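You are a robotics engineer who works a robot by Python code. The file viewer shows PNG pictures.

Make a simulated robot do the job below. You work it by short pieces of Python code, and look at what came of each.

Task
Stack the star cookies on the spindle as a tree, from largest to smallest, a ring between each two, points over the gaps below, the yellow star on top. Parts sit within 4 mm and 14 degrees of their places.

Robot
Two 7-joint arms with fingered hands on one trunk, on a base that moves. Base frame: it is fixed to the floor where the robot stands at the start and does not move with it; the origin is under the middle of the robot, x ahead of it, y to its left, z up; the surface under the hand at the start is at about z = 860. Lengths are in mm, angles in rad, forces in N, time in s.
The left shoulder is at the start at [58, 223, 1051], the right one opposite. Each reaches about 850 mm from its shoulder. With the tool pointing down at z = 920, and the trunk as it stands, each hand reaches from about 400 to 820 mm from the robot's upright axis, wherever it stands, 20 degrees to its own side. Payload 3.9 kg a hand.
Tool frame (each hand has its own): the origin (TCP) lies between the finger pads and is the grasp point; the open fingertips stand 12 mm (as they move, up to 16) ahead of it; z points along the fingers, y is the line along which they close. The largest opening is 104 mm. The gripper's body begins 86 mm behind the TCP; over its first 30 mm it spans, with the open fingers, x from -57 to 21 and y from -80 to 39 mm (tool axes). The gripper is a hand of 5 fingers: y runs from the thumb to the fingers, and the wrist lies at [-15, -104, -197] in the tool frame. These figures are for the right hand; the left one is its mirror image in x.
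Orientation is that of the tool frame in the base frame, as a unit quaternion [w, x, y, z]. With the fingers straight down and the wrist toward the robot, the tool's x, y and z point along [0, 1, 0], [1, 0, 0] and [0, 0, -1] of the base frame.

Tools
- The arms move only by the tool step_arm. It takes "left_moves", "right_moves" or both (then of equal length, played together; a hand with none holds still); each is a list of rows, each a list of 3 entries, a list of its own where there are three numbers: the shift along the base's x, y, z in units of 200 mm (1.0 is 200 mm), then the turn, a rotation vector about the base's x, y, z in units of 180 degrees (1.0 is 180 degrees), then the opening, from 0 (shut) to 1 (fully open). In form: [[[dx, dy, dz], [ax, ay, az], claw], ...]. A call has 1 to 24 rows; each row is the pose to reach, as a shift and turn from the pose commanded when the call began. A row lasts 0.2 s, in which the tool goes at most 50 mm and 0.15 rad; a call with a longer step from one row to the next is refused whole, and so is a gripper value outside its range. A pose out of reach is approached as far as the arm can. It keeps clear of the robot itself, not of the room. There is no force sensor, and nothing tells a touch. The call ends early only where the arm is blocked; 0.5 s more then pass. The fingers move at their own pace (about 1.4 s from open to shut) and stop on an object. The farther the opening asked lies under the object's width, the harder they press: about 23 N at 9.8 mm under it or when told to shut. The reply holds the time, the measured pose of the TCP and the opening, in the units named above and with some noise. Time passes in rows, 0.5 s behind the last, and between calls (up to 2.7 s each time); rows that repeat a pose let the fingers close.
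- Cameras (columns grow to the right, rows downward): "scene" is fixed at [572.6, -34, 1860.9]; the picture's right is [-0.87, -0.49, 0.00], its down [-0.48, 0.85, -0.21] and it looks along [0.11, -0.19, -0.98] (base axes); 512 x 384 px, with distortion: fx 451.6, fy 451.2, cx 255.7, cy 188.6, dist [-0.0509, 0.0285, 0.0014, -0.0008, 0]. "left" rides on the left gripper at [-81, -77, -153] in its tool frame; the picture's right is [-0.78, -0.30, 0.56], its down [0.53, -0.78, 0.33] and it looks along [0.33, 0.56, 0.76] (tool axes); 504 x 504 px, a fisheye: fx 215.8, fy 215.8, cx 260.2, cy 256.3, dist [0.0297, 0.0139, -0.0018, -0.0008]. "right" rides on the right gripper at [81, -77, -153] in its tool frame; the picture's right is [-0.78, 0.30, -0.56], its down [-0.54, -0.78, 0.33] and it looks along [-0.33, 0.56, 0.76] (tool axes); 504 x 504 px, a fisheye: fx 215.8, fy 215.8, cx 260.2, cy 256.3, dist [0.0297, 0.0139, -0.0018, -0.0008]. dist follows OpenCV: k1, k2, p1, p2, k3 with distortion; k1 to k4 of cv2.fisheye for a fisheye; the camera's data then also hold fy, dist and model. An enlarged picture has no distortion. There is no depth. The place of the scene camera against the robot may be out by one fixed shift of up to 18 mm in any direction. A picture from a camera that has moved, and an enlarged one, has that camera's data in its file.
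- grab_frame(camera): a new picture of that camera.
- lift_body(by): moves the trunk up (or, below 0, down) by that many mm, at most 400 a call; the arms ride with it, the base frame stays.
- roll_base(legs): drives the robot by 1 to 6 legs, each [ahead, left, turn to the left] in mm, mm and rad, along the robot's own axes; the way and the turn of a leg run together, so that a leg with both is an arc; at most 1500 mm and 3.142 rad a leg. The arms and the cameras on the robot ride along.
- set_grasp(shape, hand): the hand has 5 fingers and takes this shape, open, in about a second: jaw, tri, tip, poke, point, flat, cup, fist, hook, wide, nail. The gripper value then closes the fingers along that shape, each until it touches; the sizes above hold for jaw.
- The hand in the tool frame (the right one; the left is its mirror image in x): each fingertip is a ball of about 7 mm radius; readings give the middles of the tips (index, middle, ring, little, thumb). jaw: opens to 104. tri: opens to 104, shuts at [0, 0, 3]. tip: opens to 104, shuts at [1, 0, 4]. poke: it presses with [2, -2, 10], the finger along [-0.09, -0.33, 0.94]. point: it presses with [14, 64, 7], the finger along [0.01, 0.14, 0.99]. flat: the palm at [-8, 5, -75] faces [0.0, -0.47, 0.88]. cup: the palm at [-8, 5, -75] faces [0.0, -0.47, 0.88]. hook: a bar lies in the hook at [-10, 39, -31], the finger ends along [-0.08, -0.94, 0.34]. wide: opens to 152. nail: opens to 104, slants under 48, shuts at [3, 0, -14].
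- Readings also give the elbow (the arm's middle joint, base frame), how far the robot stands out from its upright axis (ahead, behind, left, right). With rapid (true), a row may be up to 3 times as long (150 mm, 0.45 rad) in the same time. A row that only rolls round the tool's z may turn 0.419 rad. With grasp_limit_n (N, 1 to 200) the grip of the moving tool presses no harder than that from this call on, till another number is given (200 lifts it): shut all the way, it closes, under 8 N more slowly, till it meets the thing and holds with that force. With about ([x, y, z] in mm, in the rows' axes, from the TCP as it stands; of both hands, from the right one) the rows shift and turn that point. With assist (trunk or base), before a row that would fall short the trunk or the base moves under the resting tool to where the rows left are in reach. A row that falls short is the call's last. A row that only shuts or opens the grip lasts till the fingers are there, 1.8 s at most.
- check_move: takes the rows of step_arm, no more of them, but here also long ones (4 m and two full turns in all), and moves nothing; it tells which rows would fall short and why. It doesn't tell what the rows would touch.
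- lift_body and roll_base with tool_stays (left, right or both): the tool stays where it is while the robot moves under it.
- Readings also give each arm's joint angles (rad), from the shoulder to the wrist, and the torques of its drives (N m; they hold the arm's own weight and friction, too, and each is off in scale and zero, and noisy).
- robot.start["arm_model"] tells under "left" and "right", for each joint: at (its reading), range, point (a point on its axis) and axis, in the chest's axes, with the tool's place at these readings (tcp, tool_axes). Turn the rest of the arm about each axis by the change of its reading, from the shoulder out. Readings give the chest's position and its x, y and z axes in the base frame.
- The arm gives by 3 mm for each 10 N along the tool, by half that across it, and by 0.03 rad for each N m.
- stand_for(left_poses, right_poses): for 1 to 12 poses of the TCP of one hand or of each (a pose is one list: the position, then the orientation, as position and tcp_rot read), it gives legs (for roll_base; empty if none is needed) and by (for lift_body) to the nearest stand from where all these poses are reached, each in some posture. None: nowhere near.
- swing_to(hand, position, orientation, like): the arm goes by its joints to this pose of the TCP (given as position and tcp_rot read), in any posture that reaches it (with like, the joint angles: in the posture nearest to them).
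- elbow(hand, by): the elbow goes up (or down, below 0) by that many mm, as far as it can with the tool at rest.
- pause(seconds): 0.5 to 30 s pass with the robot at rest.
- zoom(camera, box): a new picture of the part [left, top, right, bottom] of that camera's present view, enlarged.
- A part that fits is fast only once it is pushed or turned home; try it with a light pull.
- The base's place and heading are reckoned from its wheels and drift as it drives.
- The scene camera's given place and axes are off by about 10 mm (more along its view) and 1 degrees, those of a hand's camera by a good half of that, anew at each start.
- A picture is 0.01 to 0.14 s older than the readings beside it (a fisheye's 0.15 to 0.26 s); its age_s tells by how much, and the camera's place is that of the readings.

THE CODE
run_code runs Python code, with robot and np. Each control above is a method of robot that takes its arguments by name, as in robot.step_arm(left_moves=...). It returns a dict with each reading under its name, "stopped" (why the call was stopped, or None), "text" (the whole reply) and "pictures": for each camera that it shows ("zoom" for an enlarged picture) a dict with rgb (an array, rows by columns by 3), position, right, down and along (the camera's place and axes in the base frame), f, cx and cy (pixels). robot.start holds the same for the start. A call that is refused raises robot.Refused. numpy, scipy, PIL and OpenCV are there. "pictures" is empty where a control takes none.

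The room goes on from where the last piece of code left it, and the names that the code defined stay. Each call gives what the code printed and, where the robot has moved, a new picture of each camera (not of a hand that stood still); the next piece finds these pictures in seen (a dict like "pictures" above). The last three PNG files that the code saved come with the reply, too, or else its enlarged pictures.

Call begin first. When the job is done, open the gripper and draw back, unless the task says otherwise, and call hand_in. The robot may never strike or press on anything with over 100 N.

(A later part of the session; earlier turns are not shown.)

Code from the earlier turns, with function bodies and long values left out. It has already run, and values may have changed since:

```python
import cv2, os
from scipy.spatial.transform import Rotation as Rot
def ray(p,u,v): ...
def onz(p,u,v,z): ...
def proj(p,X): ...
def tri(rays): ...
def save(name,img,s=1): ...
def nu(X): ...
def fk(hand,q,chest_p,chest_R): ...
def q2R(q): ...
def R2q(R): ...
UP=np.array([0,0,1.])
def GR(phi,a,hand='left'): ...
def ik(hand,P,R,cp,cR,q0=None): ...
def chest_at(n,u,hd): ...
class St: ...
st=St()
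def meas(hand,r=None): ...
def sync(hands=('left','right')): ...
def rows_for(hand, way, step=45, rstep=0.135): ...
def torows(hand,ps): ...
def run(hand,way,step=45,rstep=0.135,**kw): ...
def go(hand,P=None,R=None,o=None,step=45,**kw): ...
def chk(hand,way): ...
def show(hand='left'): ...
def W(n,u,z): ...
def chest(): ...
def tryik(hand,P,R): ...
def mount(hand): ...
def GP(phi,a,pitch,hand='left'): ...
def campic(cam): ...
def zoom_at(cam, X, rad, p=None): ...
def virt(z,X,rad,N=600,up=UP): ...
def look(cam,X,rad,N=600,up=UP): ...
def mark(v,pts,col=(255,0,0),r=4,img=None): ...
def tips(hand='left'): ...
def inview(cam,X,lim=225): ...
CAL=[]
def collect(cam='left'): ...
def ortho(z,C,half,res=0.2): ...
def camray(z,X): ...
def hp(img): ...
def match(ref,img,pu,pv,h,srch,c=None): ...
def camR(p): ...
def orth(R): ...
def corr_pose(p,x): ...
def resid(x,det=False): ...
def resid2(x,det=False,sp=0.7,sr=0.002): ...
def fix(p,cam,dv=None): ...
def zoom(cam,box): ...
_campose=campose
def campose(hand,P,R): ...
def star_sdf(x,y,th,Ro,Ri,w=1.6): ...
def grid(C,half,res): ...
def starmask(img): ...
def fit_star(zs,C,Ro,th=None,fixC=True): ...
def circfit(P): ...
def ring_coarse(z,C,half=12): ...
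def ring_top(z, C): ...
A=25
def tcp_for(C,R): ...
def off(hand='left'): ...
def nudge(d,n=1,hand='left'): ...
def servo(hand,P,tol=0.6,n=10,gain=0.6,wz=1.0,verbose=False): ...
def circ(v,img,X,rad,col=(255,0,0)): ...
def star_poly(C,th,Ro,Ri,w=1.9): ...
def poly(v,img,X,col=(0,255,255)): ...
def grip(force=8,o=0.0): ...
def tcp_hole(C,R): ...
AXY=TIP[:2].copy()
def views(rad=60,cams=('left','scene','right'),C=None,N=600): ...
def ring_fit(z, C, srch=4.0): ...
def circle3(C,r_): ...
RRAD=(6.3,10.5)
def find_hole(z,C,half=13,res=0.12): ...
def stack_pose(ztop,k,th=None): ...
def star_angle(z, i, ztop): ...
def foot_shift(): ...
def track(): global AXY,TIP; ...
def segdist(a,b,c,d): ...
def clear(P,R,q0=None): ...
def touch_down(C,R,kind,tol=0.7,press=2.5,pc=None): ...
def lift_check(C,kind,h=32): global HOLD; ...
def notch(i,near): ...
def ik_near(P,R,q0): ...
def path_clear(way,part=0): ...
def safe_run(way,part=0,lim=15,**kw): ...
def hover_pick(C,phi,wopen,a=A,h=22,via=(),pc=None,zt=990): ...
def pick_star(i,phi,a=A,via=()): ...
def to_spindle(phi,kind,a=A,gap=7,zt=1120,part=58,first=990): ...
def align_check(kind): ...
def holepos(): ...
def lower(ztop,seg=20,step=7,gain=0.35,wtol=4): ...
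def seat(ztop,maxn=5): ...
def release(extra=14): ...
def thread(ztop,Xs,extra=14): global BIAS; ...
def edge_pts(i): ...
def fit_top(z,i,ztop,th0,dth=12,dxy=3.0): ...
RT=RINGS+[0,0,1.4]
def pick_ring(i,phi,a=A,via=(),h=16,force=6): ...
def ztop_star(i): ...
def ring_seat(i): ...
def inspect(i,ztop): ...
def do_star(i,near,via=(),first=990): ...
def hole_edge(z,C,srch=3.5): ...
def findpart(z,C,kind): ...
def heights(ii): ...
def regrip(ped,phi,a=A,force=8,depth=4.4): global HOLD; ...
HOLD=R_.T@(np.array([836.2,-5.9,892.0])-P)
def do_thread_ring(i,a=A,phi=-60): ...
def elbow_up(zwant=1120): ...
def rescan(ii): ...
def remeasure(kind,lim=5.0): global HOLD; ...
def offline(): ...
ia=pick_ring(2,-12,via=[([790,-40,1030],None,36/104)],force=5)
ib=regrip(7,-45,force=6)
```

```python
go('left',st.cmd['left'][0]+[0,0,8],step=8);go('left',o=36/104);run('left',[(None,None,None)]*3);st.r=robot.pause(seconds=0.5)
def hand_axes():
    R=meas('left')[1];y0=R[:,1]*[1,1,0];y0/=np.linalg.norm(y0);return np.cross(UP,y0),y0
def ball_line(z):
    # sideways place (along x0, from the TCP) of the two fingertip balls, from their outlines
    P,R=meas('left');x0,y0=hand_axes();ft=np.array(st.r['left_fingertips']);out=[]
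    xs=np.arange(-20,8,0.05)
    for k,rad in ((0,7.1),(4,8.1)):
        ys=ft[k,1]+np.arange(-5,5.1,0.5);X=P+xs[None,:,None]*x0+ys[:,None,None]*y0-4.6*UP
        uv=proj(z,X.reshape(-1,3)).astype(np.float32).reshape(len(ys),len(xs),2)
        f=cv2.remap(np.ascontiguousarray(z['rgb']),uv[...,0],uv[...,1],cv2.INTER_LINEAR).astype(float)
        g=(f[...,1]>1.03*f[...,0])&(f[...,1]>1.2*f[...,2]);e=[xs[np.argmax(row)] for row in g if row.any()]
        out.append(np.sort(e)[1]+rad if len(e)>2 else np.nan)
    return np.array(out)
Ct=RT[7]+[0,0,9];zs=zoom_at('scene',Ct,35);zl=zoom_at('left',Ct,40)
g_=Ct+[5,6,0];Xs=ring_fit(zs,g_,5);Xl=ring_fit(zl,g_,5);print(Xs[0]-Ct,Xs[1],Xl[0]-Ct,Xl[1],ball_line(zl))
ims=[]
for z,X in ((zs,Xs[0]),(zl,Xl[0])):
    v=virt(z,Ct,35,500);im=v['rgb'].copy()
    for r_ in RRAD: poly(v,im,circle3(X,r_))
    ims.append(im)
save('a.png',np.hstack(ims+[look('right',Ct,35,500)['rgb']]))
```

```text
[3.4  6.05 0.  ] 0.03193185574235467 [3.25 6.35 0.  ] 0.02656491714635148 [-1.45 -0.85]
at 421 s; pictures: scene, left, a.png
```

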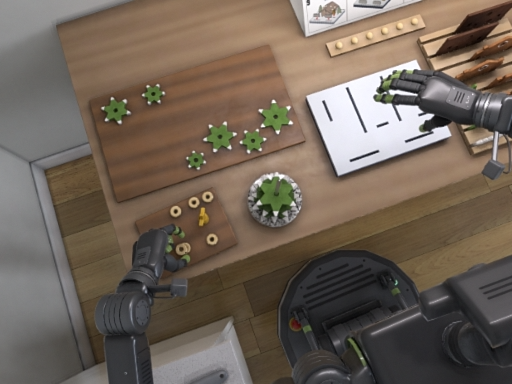

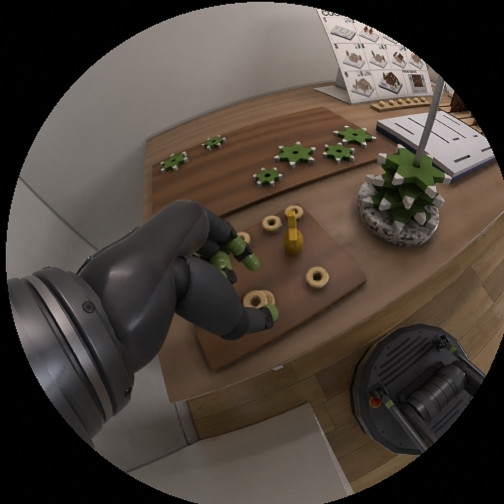

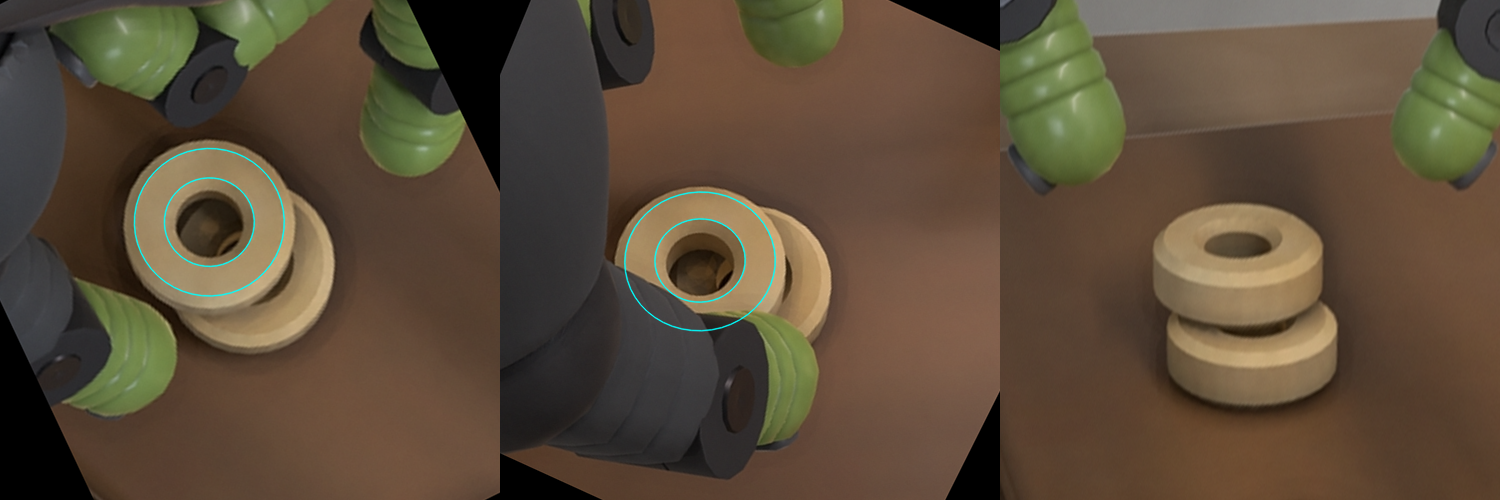

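```python
def ring_vs_line(X,srch=3.0):
    st.r=robot.pause(seconds=0.5);z=zoom_at('left',X,38);f=ring_fit(z,X,srch);P=meas('left')[0];x0,y0=hand_axes();bl=ball_line(z)
    return f[0],float((f[0]-P)@x0-bl.mean()),float((f[0]-P)@y0),bl,z
def midgrip(X,force=6,depth=4.4,h=24):
    global HOLD
    R_=meas('left')[1];Pg=X-R_@np.array([0.4,-0.3,5.7])-[0,0,depth]
    go('left',st.cmd['left'][0]+np.r_[(Pg-meas('left')[0])[:2],0],step=6)
    go('left',st.cmd['left'][0]+(Pg-meas('left')[0]),step=4)
    servo('left',Pg,tol=1.2,wz=0.8,n=4,gain=0.5)
    go('left',o=29/104);run('left',[(None,None,None)]*2)
    for attempt in range(3):
        for k in range(7):
            X,ex,ey,bl,z=ring_vs_line(X);P=meas('left')[0];ez=Pg[2]-P[2];x0,y0=hand_axes()
            print('  line',bl.round(1),'ex %.1f ey %.1f ez %.1f'%(ex,ey,ez))
            if abs(ex)<0.55 and abs(ey+0.3)<1.6 and abs(ez)<1.3: break
            Pt=np.r_[(P+ex*x0+(ey+0.3)*y0)[:2],Pg[2]]
            for j in range(6):
                go('left',st.cmd['left'][0]+0.55*(Pt-meas('left')[0]));e=Pt-meas('left')[0]
                if abs(e@x0)<0.4 and abs(e@y0)<1.3 and abs(e[2])<1.1: break
        grip(force);X,ex,ey,bl,z=ring_vs_line(X);print('  gripped: line',bl.round(1),'ex %.1f'%ex)
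        if abs(ex)<1.1: break
        go('left',o=33/104);run('left',[(None,None,None)]*2);go('left',o=29/104);run('left',[(None,None,None)]*2)
    else: save('a.png',virt(z,X,35)['rgb']);raise RuntimeError('centring')
    lift_check(X,'ring',h=h);C,ex,ey,bl,z=ring_vs_line(holepos());print('  lifted: line',bl.round(1),'ex %.1f'%ex)
    return np.hstack([mark(virt(z,C,30,500),[C],r=2),look('right',C,30,500)['rgb']])
img=midgrip(Xl[0]);save('a.png',img)
```

```text
line [-2.8 -1.9] ex -1.2 ey 0.6 ez 0.2
  line [-2.5 -1.7] ex -1.0 ey -1.7 ez 0.2
  line [-2.2 -1.3] ex -0.3 ey -1.4 ez 0.4
grip w 19.0 [0.4, 15.5, 3.7] [-0.6, -18.3, 3.3] P [739.2  -3.4 887.8] t 434.7
  gripped: line [-2.3 -1.1] ex -0.1
lifted, hold [-0.958  1.213  1.084] w 19.0
  lifted: line [-1.7 -0.5] ex -0.2
at 437 s; pictures: scene, left, a.png
```

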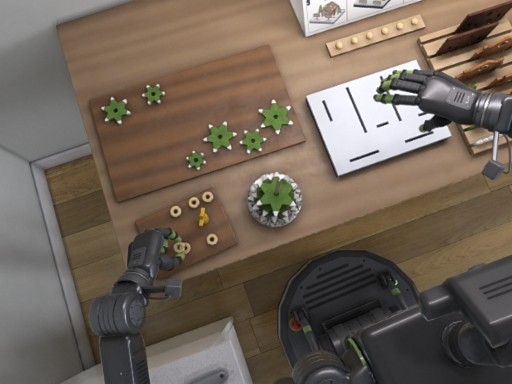

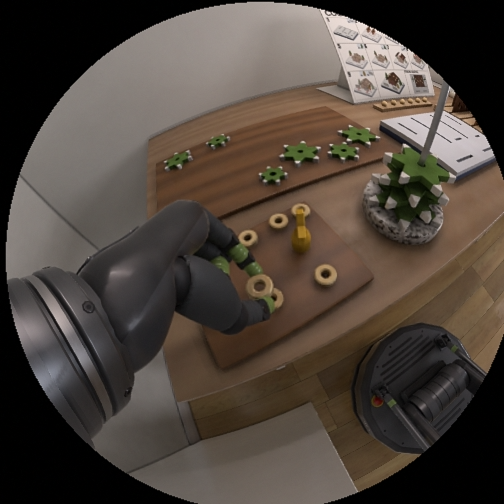

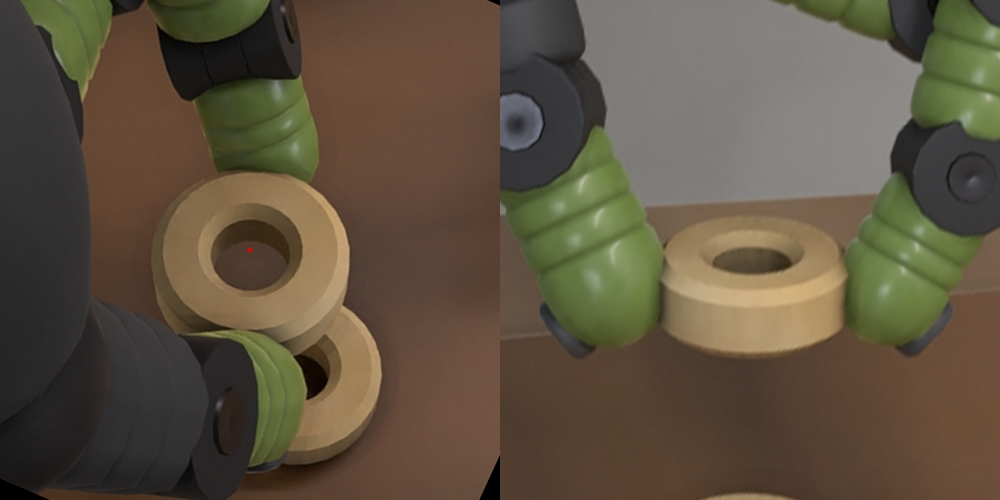

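```python
save('a.png',do_thread_ring(3))
```

```text
clear {'fore': 215, 'hand': 88, 'cam': 205, 'part': 140, 'elbow_z': 1043}
hold [0.393 1.031 0.458] w 18.6 hole-axis: reading [ 1.5 -0.6] scene [ 0.4 -1.5] z 1080.8
1071[-0.5  0.8] w18.4 1064[0.2 0.2] w18.1 1055[ 0.3 -0.4] w18.1
1026[1.6 0.7] w18.0 998[0.3 1.1] w18.1 970[-0.6  0.5] w17.9 961[ 0.4 -0.2] w17.9
  seat dz 2.2 lat [-0.6 -0.3] zerr 0.3
  seat dz -0.9 lat [-0.1 -0.9] zerr -1.0
foot shift [-3.15 -1.32] deg -0.43 n 6 res 0.05
star 3 off axis [-0.8  0.5] angle error -0.6 score 0.39
at 458 s; pictures: scene, left, a.png
```

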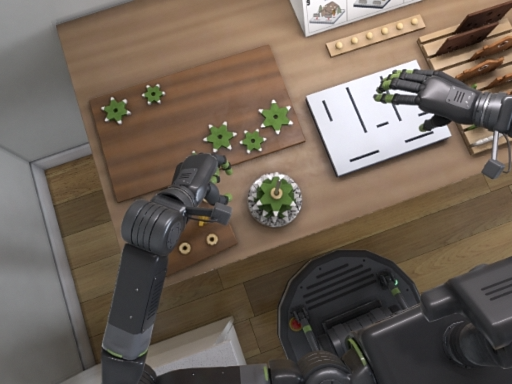

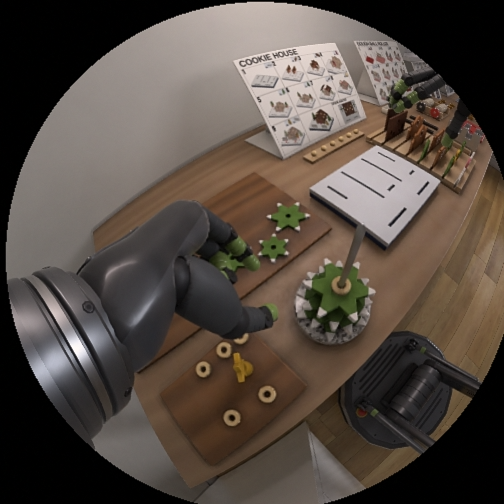

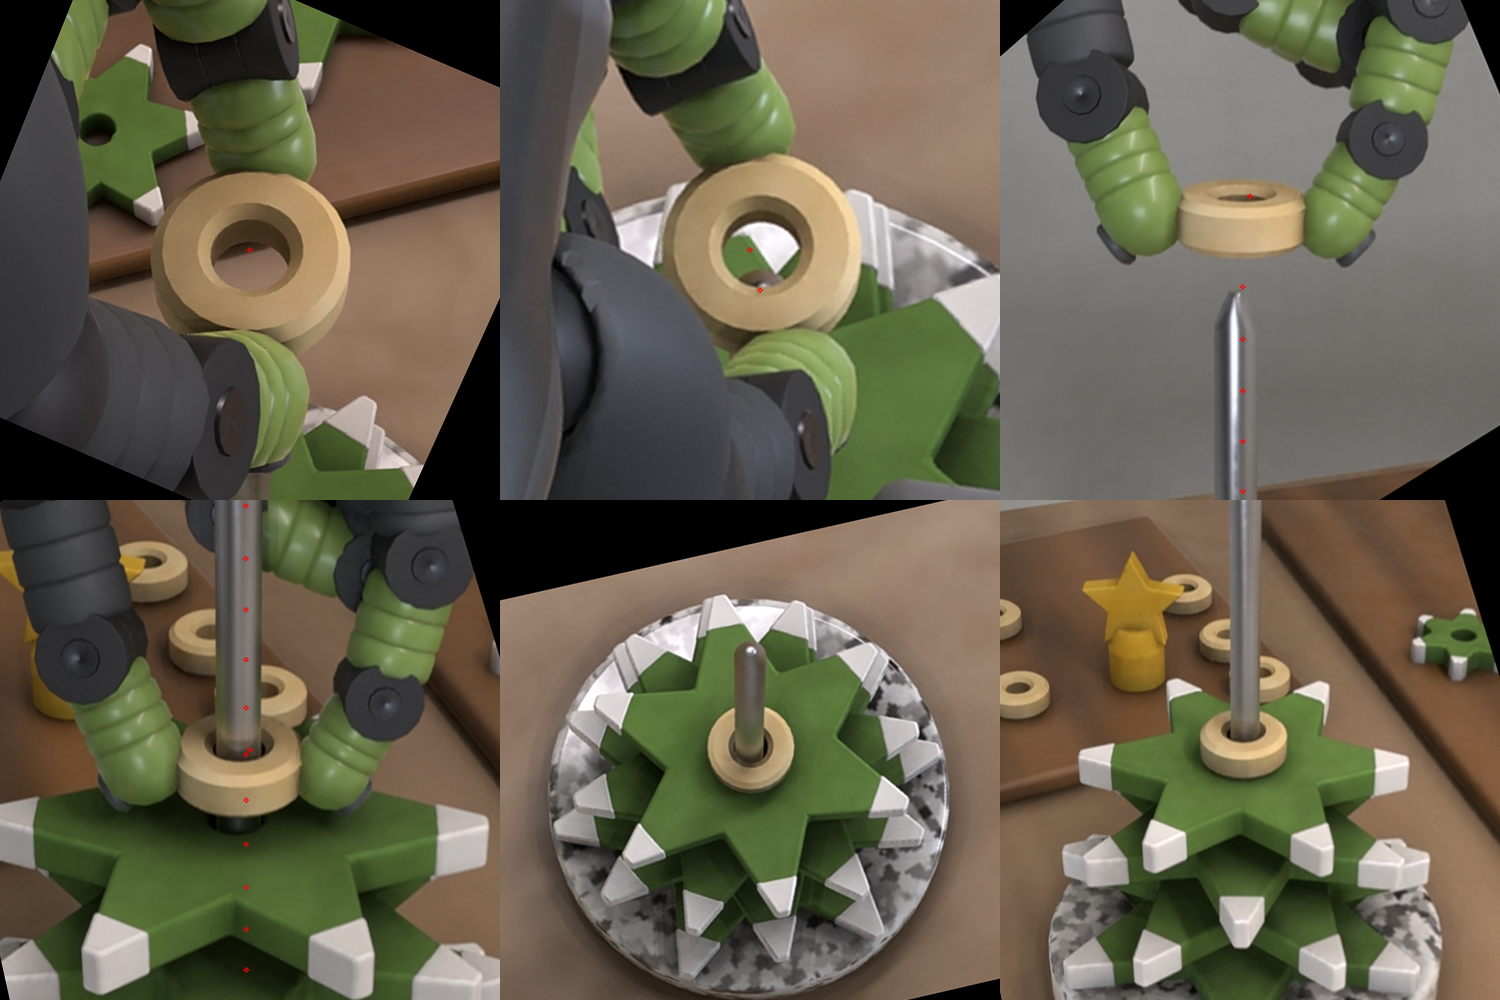

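```python
elbow_up()
do_star(4,-83,via=[([780,-240,1030],GR(notch(4,-83),A),None)])
```

```text
elbow 1072.8 -> [631.8, 261.6, 1122.3] tcp moved [-0.4 -0.2  0.1]
clear {'fore': 99, 'hand': 107, 'cam': 95, 'part': 58, 'elbow_z': 1106}
left t 464.4 P [ 718.  -368.   905.4] err [-1.174 -0.064 -0.06 ] rot err [-0.07  0.    0.25] w 60.1 elbow [697.3, 30.5, 1114.0] q [1.965, 0.6, -1.887, 1.281, 2.384, -0.892, -0.244]
star seen [-0.062  1.278  0.   ]
down [-1.3  0.2 -0.7] zerr -0.1
grip w 41.9 [-0.2, 26.2, 3.7] [-1.4, -31.8, 2.8] P [ 718.5 -368.2  882.5] t 472.8
lifted, hold [-1.184 -2.629  5.743] w 41.8
clear {'fore': 105, 'hand': 88, 'cam': 100, 'part': 119, 'elbow_z': 1123}
hold [-1.483 -1.545  5.88 ] w 41.1 hole-axis: reading [0.5 0.7] scene [1.7 1. ] z 1080.5
1072[-0.3  0.1] w41.4 1064[1.  0.6] w41.4 1054[-0.4 -0.9] w41.4
1027[0.8 0.9] w41.4 998[-1.4  0.6] w41.4 970[-0.6  0.4] w40.4 962[0.2 1.2] w41.5
  seat dz 1.5 lat [ 0.7 -0.7] zerr -1.0
  seat dz 1.3 lat [ 0.5 -0. ] zerr -0.1
foot shift [-3.15 -1.27] deg -0.4 n 7 res 0.05
star 4 off axis [0.4 0.2] angle error -0.0 score 0.37
at 496 s; pictures: scene, left, a.png
```

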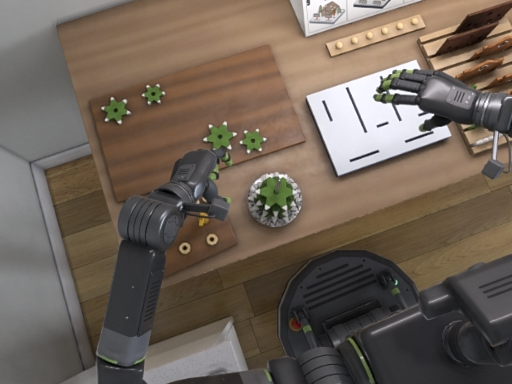

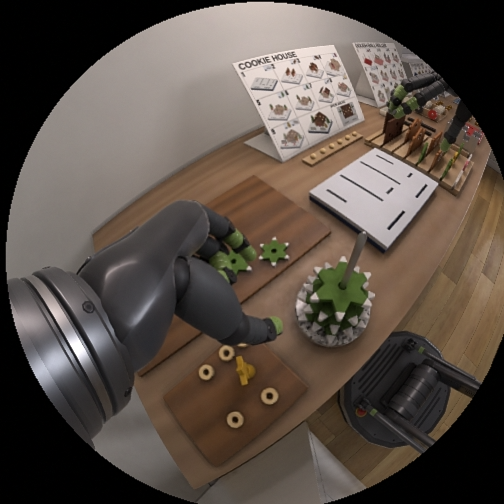

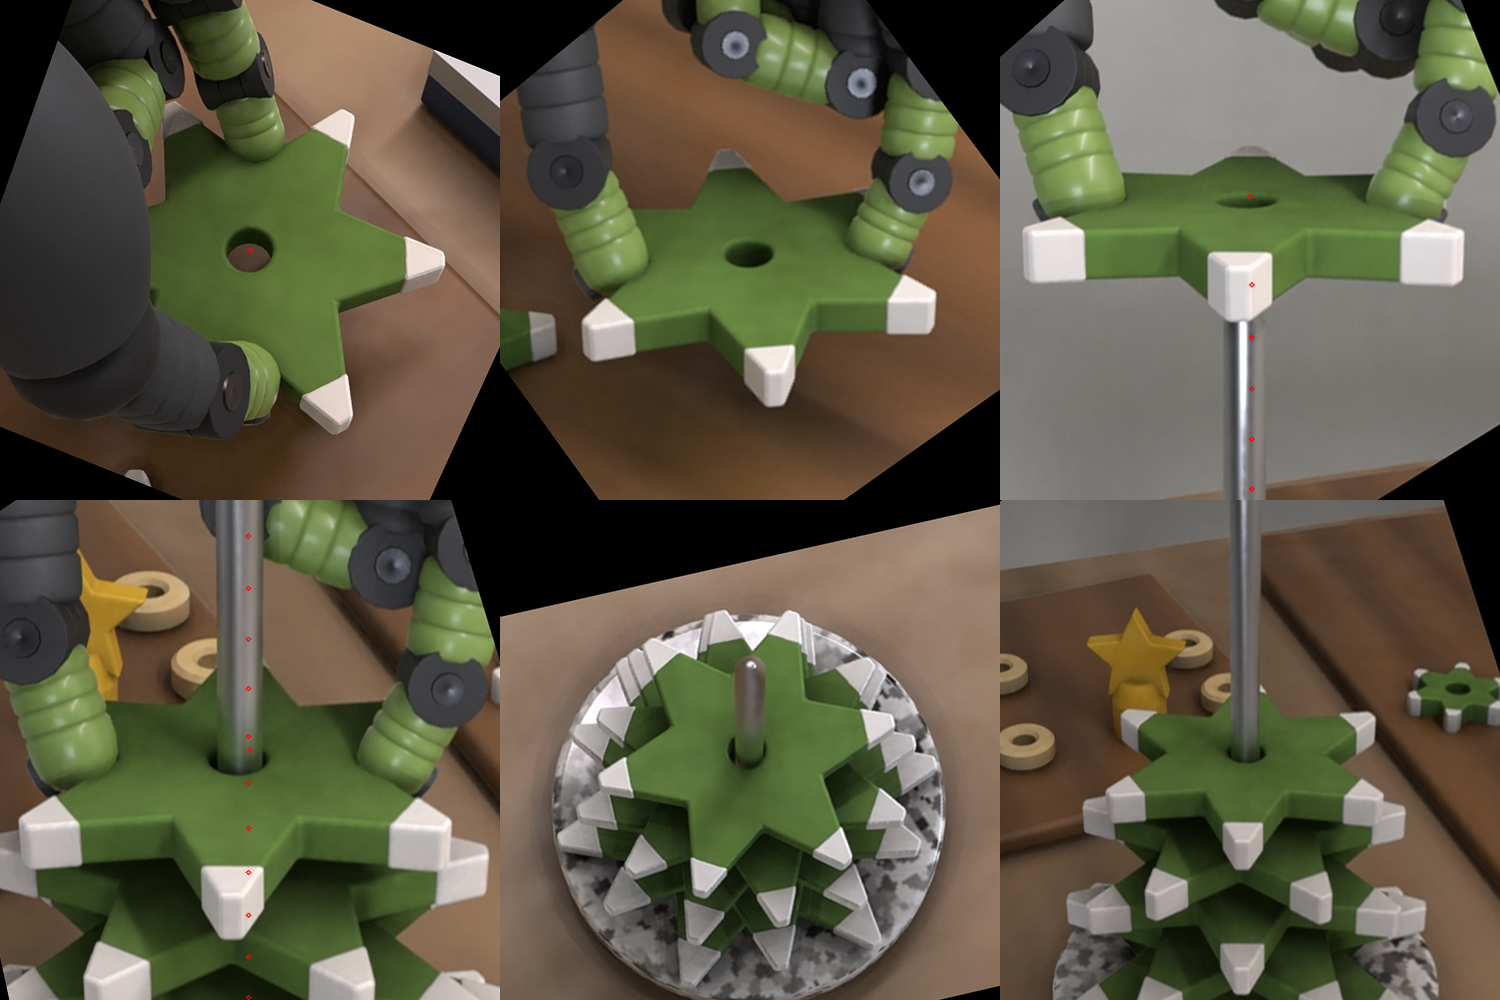

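```python
safe_run([([800,-70,1030],GR(-45,0),0.6)],step=35,rstep=0.1)
st.r=robot.set_grasp(shape='tri',hand='left');st.open['left']=1.0
ims=[]
for w in (36,20):
    go('left',o=w/104);run('left',[(None,None,w/104)]*4);print(st.r['left_fingertips'],st.r['left_width']);P,R_=meas('left')
    v=look('right',P+[0,0,10],45,500);ims.append(mark(v,np.vstack([tips(),P]),r=2))
v=look('left',P,40,500);ims.append(mark(v,np.vstack([tips(),P]),r=2))
save('a.png',np.hstack(ims));show()
```

```text
clear {'fore': 217, 'hand': 123, 'cam': 160, 'part': 74, 'elbow_z': 1120}
[[-9.5, 24.5, 2.8], [9.2, 24.6, 4.2], [25.4, -6.7, -55.8], [36.3, -8.7, -61.9], [0.5, -25.4, 3.0]] 36.3
[[-8.8, 16.9, 4.3], [9.0, 17.0, 3.8], [25.1, -6.3, -55.3], [35.9, -9.2, -61.5], [-0.2, -18.5, 3.3]] 19.8
left t 504.2 P [ 799.8  -69.  1029. ] err [-0.2  1.  -1. ] rot err [ 0.04 -0.11  0.28] w 19.8 elbow [620.5, 273.6, 1115.8] q [2.578, 1.333, -1.96, 1.881, 1.621, -1.328, 0.421]
at 504 s; pictures: scene, left, a.png
```

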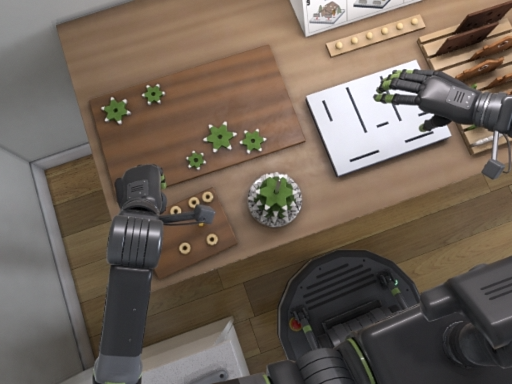

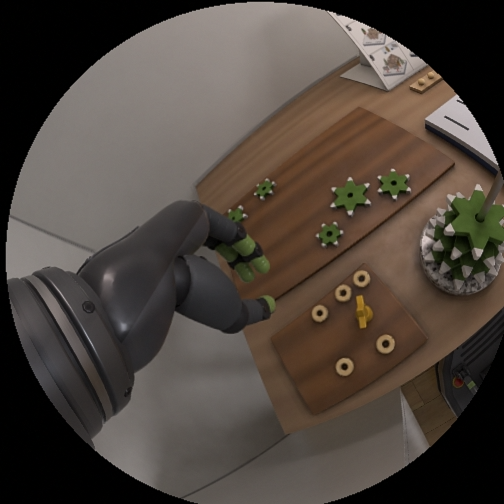

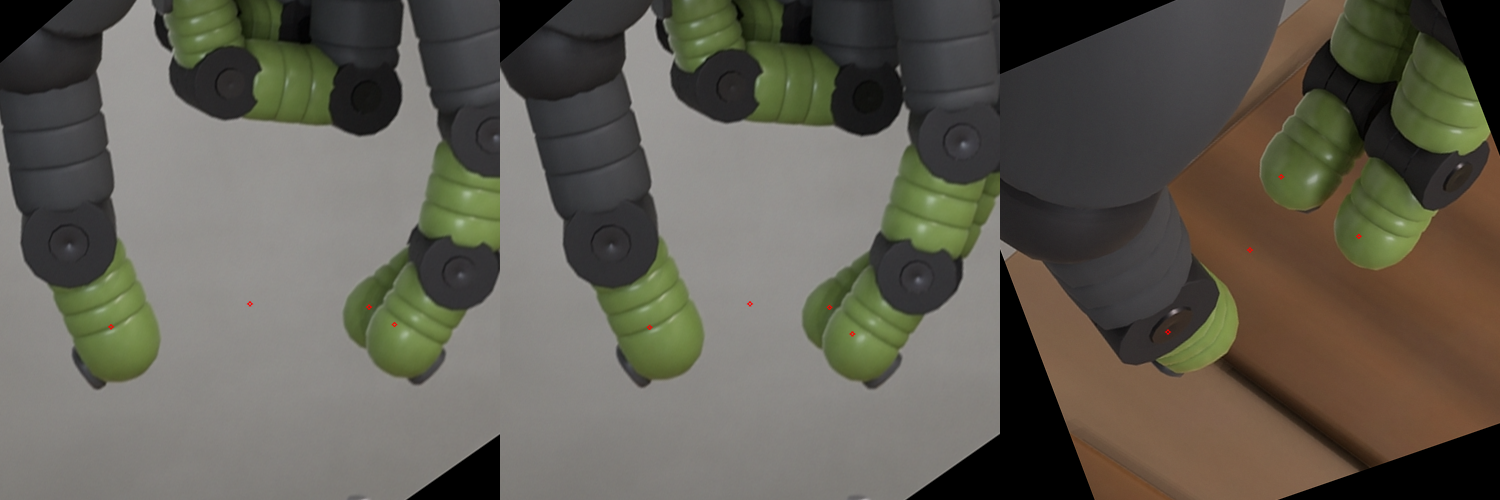

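```python
PCT=np.array([-0.5,0.6,5.2])
def pick_tri(i,phi,via=(),h=16,force=6,wopen=35):
    R=hover_pick(RT[i],phi,wopen,a=0,via=via,pc=PCT)
    X=findpart(zoom_at('left',RT[i],30),RT[i],'ring');print('ring seen',X-RT[i])
    if X is None or np.linalg.norm(X-RT[i])>3.2: save('a.png',look('left',RT[i],35)['rgb']);raise RuntimeError('ring')
    C=touch_down(X,R,'ring',press=2.2,pc=PCT,tol=0.9)
    st.r=robot.pause(seconds=0.5);i0=look('left',C,30,500)['rgb']
    grip(force);P,R_=meas('left');lift_check(np.r_[(P+R_@PCT)[:2],C[2]],'ring',h=h);C=holepos()
    return np.hstack([i0,mark(look('left',C,30,500),[C],r=2),look('right',C,30,500)['rgb']])
ia=pick_tri(3,-45)
for k in range(2):
    st.r=robot.pause(seconds=3);remeasure('ring');print(HOLD,st.r['left_width'])
save('a.png',np.hstack([ia,look('right',holepos(),30,500)['rgb']]))
```

```text
clear {'fore': 195, 'hand': 190, 'cam': 120, 'part': 176, 'elbow_z': 1076}
left t 506.7 P [794.8 -65.1 902.9] err [ 0.578  0.126 -2.   ] rot err [-0.06 -0.15  0.28] w 34.4 elbow [608.1, 296.3, 1073.6] q [2.34, 1.475, -2.04, 2.054, 1.382, -1.08, 0.504]
ring seen [-0.5  0.8  0. ]
down [-0.1  0.2 -0.7] zerr 0.9
grip w 14.4 [-8.9, 13.8, 4.0] [-0.4, -17.1, 2.9] P [794.3 -65.5 882.4] t 515.4
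lifted, hold [0.456 0.641 4.489] w 14.3
[0.349 0.675 4.489] 14.3
[0.35  0.605 4.489] 14.3
at 523 s; pictures: scene, left, a.png
```

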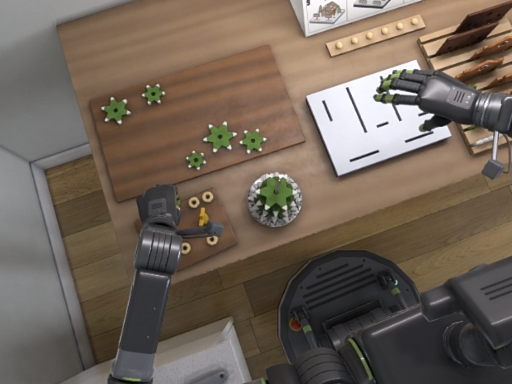

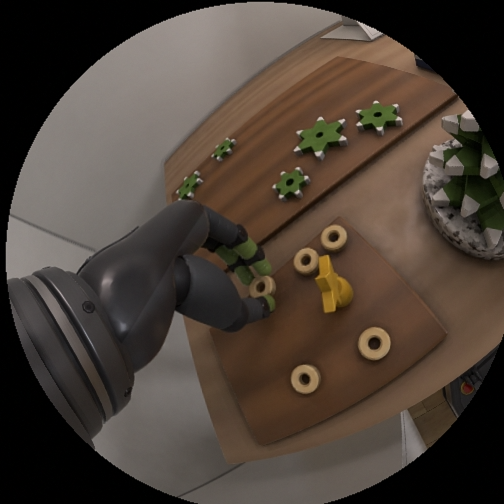

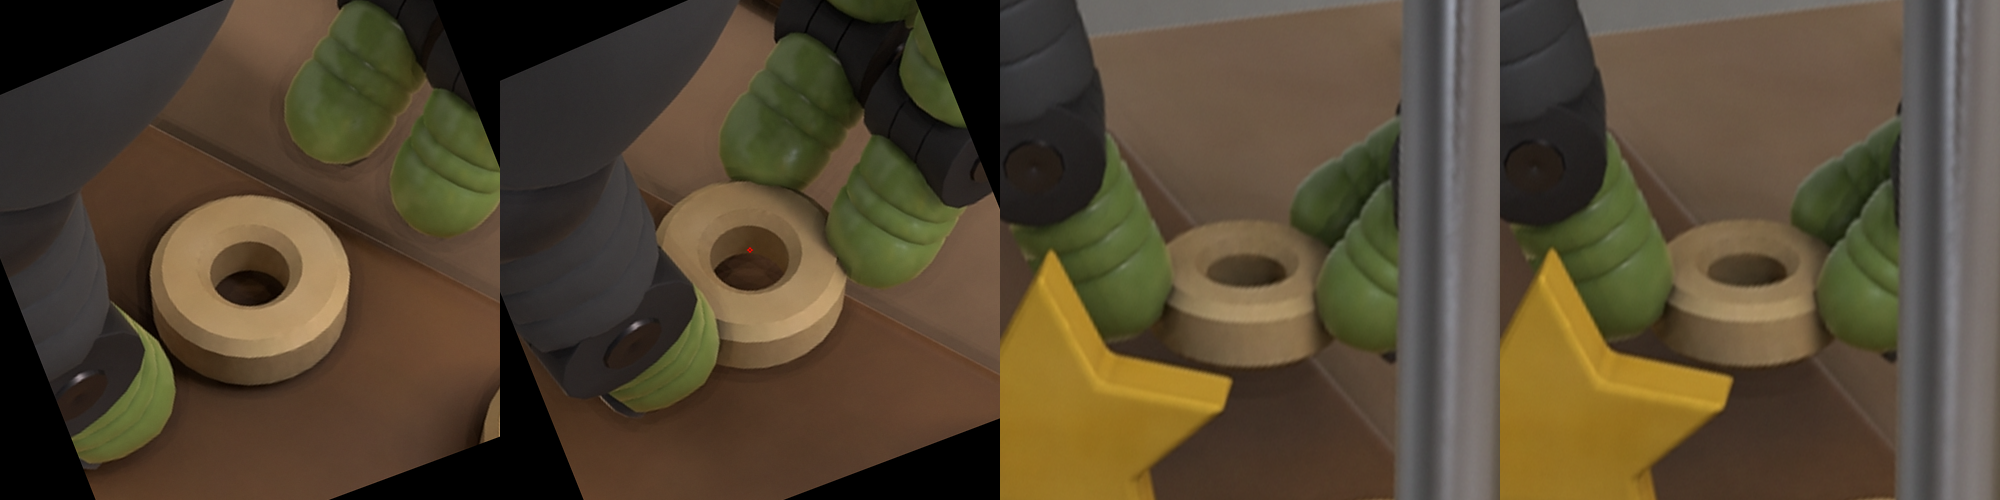

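```python
def to_pedestal(ped,phi,zt=None):
    R=GR(phi,0);Ct=RT[ped]+[0,0,9.0];c=st.cmd['left'][0];Pt=tcp_hole(Ct,R);o_=off();zt=c[2]+8 if zt is None else zt
    run('left',[([c[0],c[1],zt],None,None,12),(np.r_[(Pt+o_)[:2],zt],R,None,18),(np.r_[(Pt+o_)[:2],Pt[2]+12],R,None,15)],rstep=0.08)
    st.r=robot.pause(seconds=0.5);remeasure('ring');Pt=tcp_hole(Ct,meas('left')[1])
    go('left',st.cmd['left'][0]+(Pt+[0,0,4]-meas('left')[0]),step=5)
    servo('left',Pt+[0,0,3],tol=0.9,wz=0.25,n=8)
    for k in range(4):
        d=Pt-meas('left')[0]
        if d[2]>-0.9: break
        go('left',st.cmd['left'][0]+np.r_[0.3*d[:2],max(d[2]+0.3,-2.0)])
    print('set down',(meas('left')[0]-Pt).round(1))
    go('left',o=36/104);run('left',[(None,None,None)]*2);c=st.cmd['left'][0]
    run('left',[(c+[0,0,16],None,None,6),([c[0],c[1],970],None,None,30)]);return Ct
def shape(s):
    st.r=robot.set_grasp(shape=s,hand='left');st.open['left']=1.0
def from_pedestal(Ct,phi=-45):
    shape('tip');R=GR(phi,A);Pg=Ct-R@np.array([0.4,-0.3,5.7])
    run('left',[(np.r_[Pg[:2],970],R,37/104),(None,None,None),(None,None,None),(Pg+[0,0,30],None,None,25),(Pg+[0,0,14],None,None,8)],rstep=0.1)
    st.r=robot.pause(seconds=0.5);z=zoom_at('left',Ct,35);X=findpart(z,Ct,'ring');print('on pedestal',X-Ct)
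    if np.linalg.norm(X-Ct)>3.8: save('a.png',virt(z,Ct,35)['rgb']);raise RuntimeError('pedestal')
    return midgrip(X)
rescan([7])
Ct=to_pedestal(7,-45);img=from_pedestal(Ct);save('a.png',img)
```

```text
ring 7 moved [ 0.  -0.1] score 0.024
set down [-0.3  0.2 -0.6]
on pedestal [-0.8  -1.85  0.  ]
  line [-1.4 -0.4] ex 0.9 ey 2.3 ez -0.7
  line [-1.7 -0.6] ex -0.3 ey 0.8 ez -0.0
grip w 21.1 [-0.3, 16.1, 3.6] [0.0, -17.5, 2.1] P [735.7 -10.5 888.2] t 545.2
  gripped: line [-1.4  0.1] ex -0.2
lifted, hold [-2.518  1.479  2.264] w 21.1
  lifted: line [-3.6 -2.1] ex -0.4
at 548 s; pictures: scene, left, a.png
```

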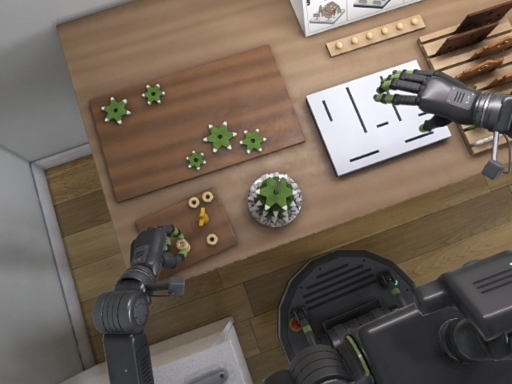

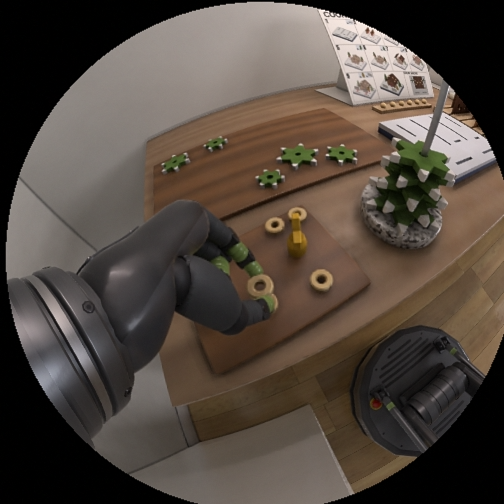

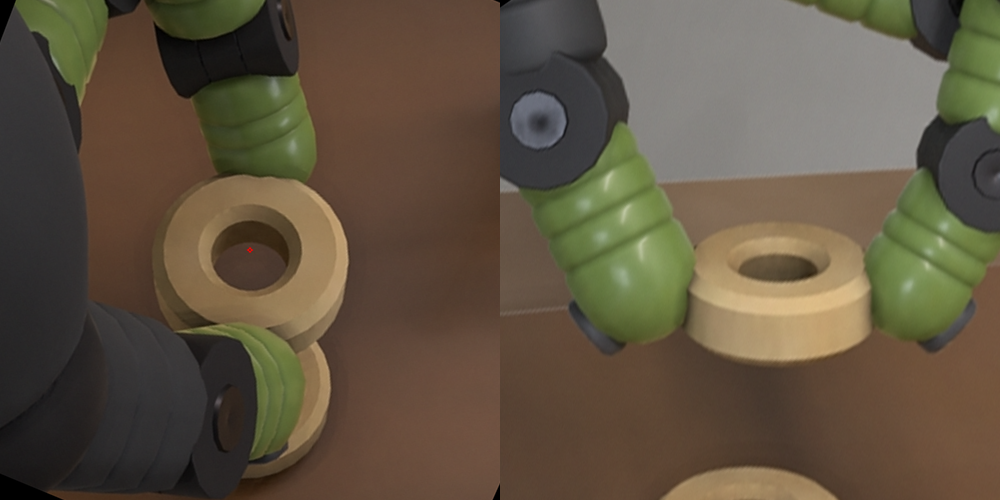

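```python
def mountdiff():
    z=zoom('left',[200,200,300,300]);p=campose('left',*meas('left'));R=meas('left')[1]
    print('cam pose diff',(R.T@(z['position']-p['position'])).round(2),np.degrees(Rot.from_matrix(orth(camR(z))@orth(camR(p)).T).as_rotvec()).round(2),'chest',st.r['chest position'])
mountdiff()
img=do_thread_ring(4);mountdiff();save('a.png',img)
for c_ in CAL[:12:2]:
    p=_campose('left',*meas('left',c_['r']));z=c_['zs'][0][1];print((z['position']-p['position']).round(2),np.degrees(Rot.from_matrix(orth(camR(z))@orth(camR(p)).T).as_rotvec()).round(2))
```

```text
cam pose diff [0.34 2.94 3.3 ] [ 0.    0.04 -0.3 ] chest [212.4, -90.6, 1047.4]
clear {'fore': 215, 'hand': 89, 'cam': 206, 'part': 130, 'elbow_z': 1007}
hold [-0.603 -0.352  1.367] w 19.7 hole-axis: reading [1.1 1.8] scene [0.8 0.1] z 1082.0
1070[ 0.9 -1.1] w19.7 1062[ 1.5 -0. ] w19.7 1055[0.4 1.8] w19.6
1029[-0.4 -1.1] w19.7 1000[-0.4  0.3] w21.5 977[-0.8  0.5] w21.5
  seat dz 0.1 lat [-0.8  1. ] zerr -1.3
foot shift [-3.15 -1.27] deg -0.4 n 7 res 0.05
star 4 off axis [0.4 0.2] angle error -0.0 score 0.37
cam pose diff [0.5  0.93 2.17] [-0.07 -0.26 -0.2 ] chest [210.9, -89.8, 1054.6]
[ 1.66 -1.14 -1.2 ] [ 0.09 -0.06 -0.31]
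[ 2.28  0.06 -0.89] [ 0.08  0.12 -0.19]
[-0.21  0.5  -1.63] [-0.02  0.03 -0.19]
[ 1.58 -3.1  -1.28] [ 0.08  0.06 -0.21]
[ 1.4  -3.34 -1.07] [ 0.07  0.13 -0.06]
[ 1.47 -1.17 -1.28] [-0.01 -0.05 -0.19]
at 567 s; pictures: scene, left, a.png
```

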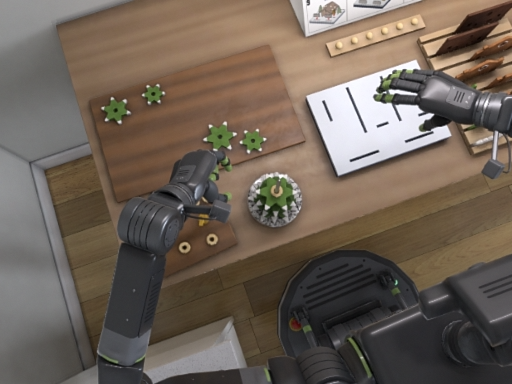

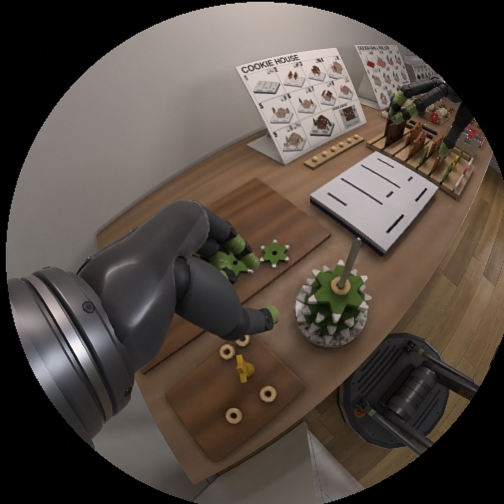

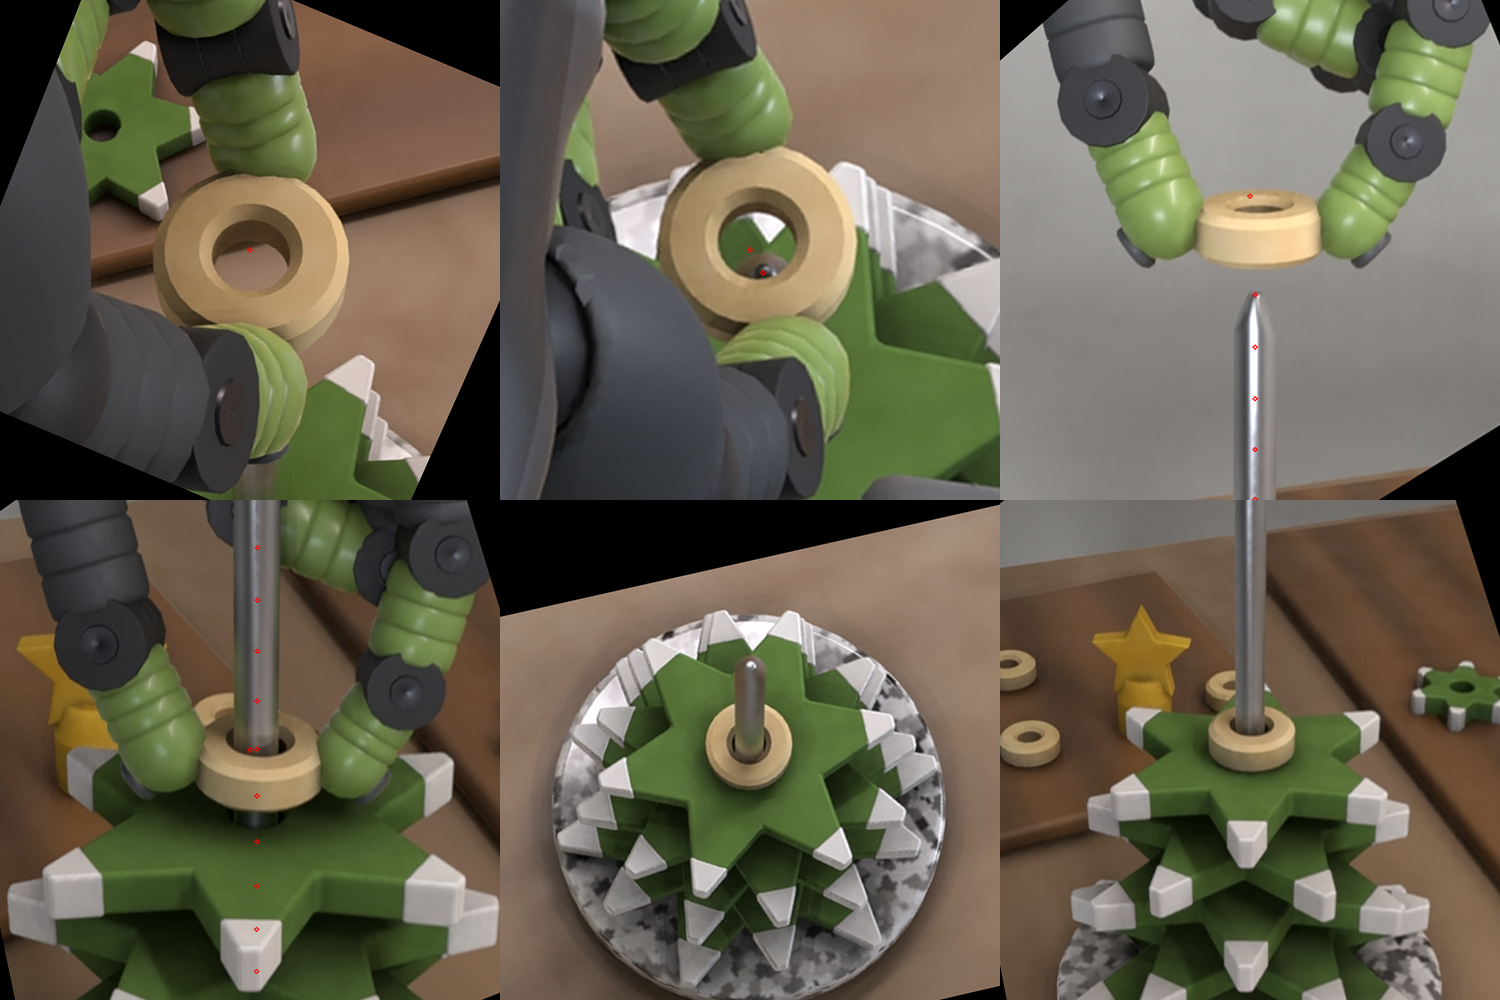

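```python
lower.__defaults__=(20,7,0.2,4)
elbow_up()
do_star(5,-48)
```

```text
clear {'fore': 148, 'hand': 109, 'cam': 97, 'part': 59, 'elbow_z': 1087}
left t 571.0 P [ 802.4 -259.8  904.8] err [-0.285  1.117 -0.967] rot err [0.02 0.13 0.06] w 58.4 elbow [687.5, 160.5, 1093.4] q [1.951, 1.0, -1.799, 1.604, 1.796, -0.77, 0.503]
star seen [-0.562  0.506  0.   ]
down [ 0.7 -0.4 -0.3] zerr 1.1
grip w 37.6 [0.2, 26.2, 3.9] [-1.5, -28.8, 3.2] P [ 802.7 -261.2  883. ] t 578.4
lifted, hold [ 0.088 -1.541  5.738] w 38.7
clear {'fore': 153, 'hand': 88, 'cam': 105, 'part': 119, 'elbow_z': 1097}
hold [0.805 0.212 5.404] w 39.5 hole-axis: reading [0.9 0.8] scene [ 1.6 -0. ] z 1081.7
1071[-1.2 -0.2] w39.5 1062[-0.1  0.8] w39.7 1056[-1. -1.] w39.7
1026[-0.6 -0.2] w39.7 999[ 0.5 -0.3] w39.7 981[-0.2  0.2] w39.8
  seat dz 2.6 lat [-0.9 -0.3] zerr 1.9
  seat dz 3.1 lat [-0.6 -0.5] zerr 4.8
  seat dz 1.6 lat [ 0.4 -2.4] zerr 6.1
  seat dz 1.1 lat [ 0.6 -2. ] zerr 6.9
  seat dz 0.4 lat [ 0.2 -1.1] zerr 7.2
foot shift [-3.11 -1.03] deg -0.29 n 9 res 0.08
star 5 off axis [-1.2  0.3] angle error 2.2 score 0.40
at 601 s; pictures: scene, left, a.png
```

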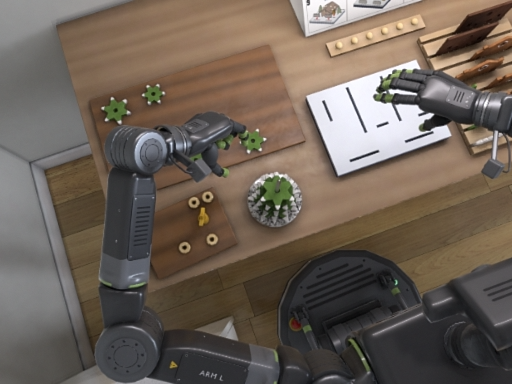

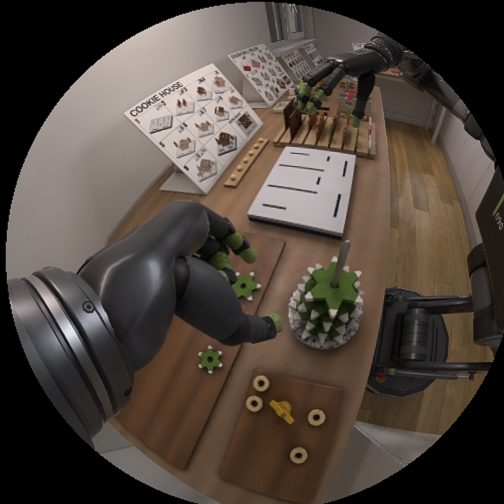

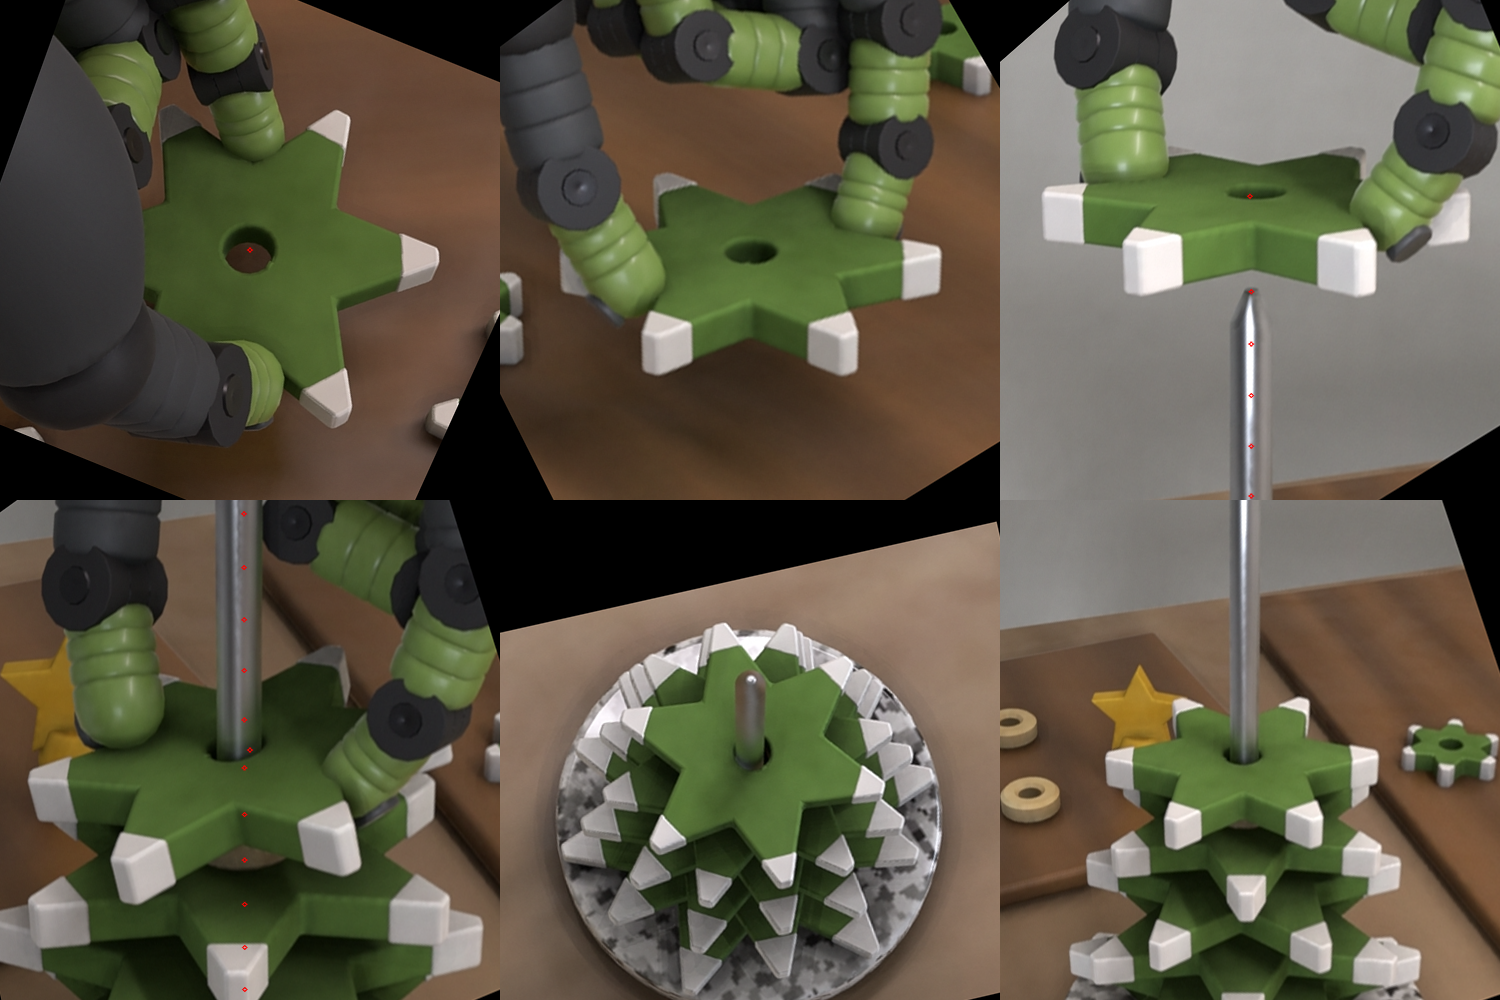

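```python
heights([3,4,5])
def seat(ztop,maxn=4):
    z0=-off()[2]
    for k in range(maxn):
        C=holepos()
        if C[2]<ztop+1.2: break
        go('left',st.cmd['left'][0]+np.r_[0.2*(AXY-C[:2]),-min(2.5,max(1.0,C[2]-ztop-0.6))]);C2=holepos()
        print('  seat dz %.1f lat %s zerr %.1f'%(C2[2]-ztop,(C2[:2]-AXY).round(1),-off()[2]))
        if -off()[2]>z0+2.0: break
save('a.png',np.hstack([look('right',[*AXY,950],75,750)['rgb'],look('left',[*AXY,950],75,750)['rgb']]))
```

```text
star 3 dz 0.9 [-4.3 -1.5] [1.43, 1.43] [[-4.4, 0.15], [1.6, 0.13]]
 star 4 dz -2.0 [0.4 0.1] [1.24, 1.24] [[1.4, 0.1], [-1.6, 0.09]]
 star 5 dz -1.1 [-1.4  0.6] [0.61, 0.61] [[2.3, 0.4], [1.9, 0.26]]
at 601 s; pictures: a.png
```

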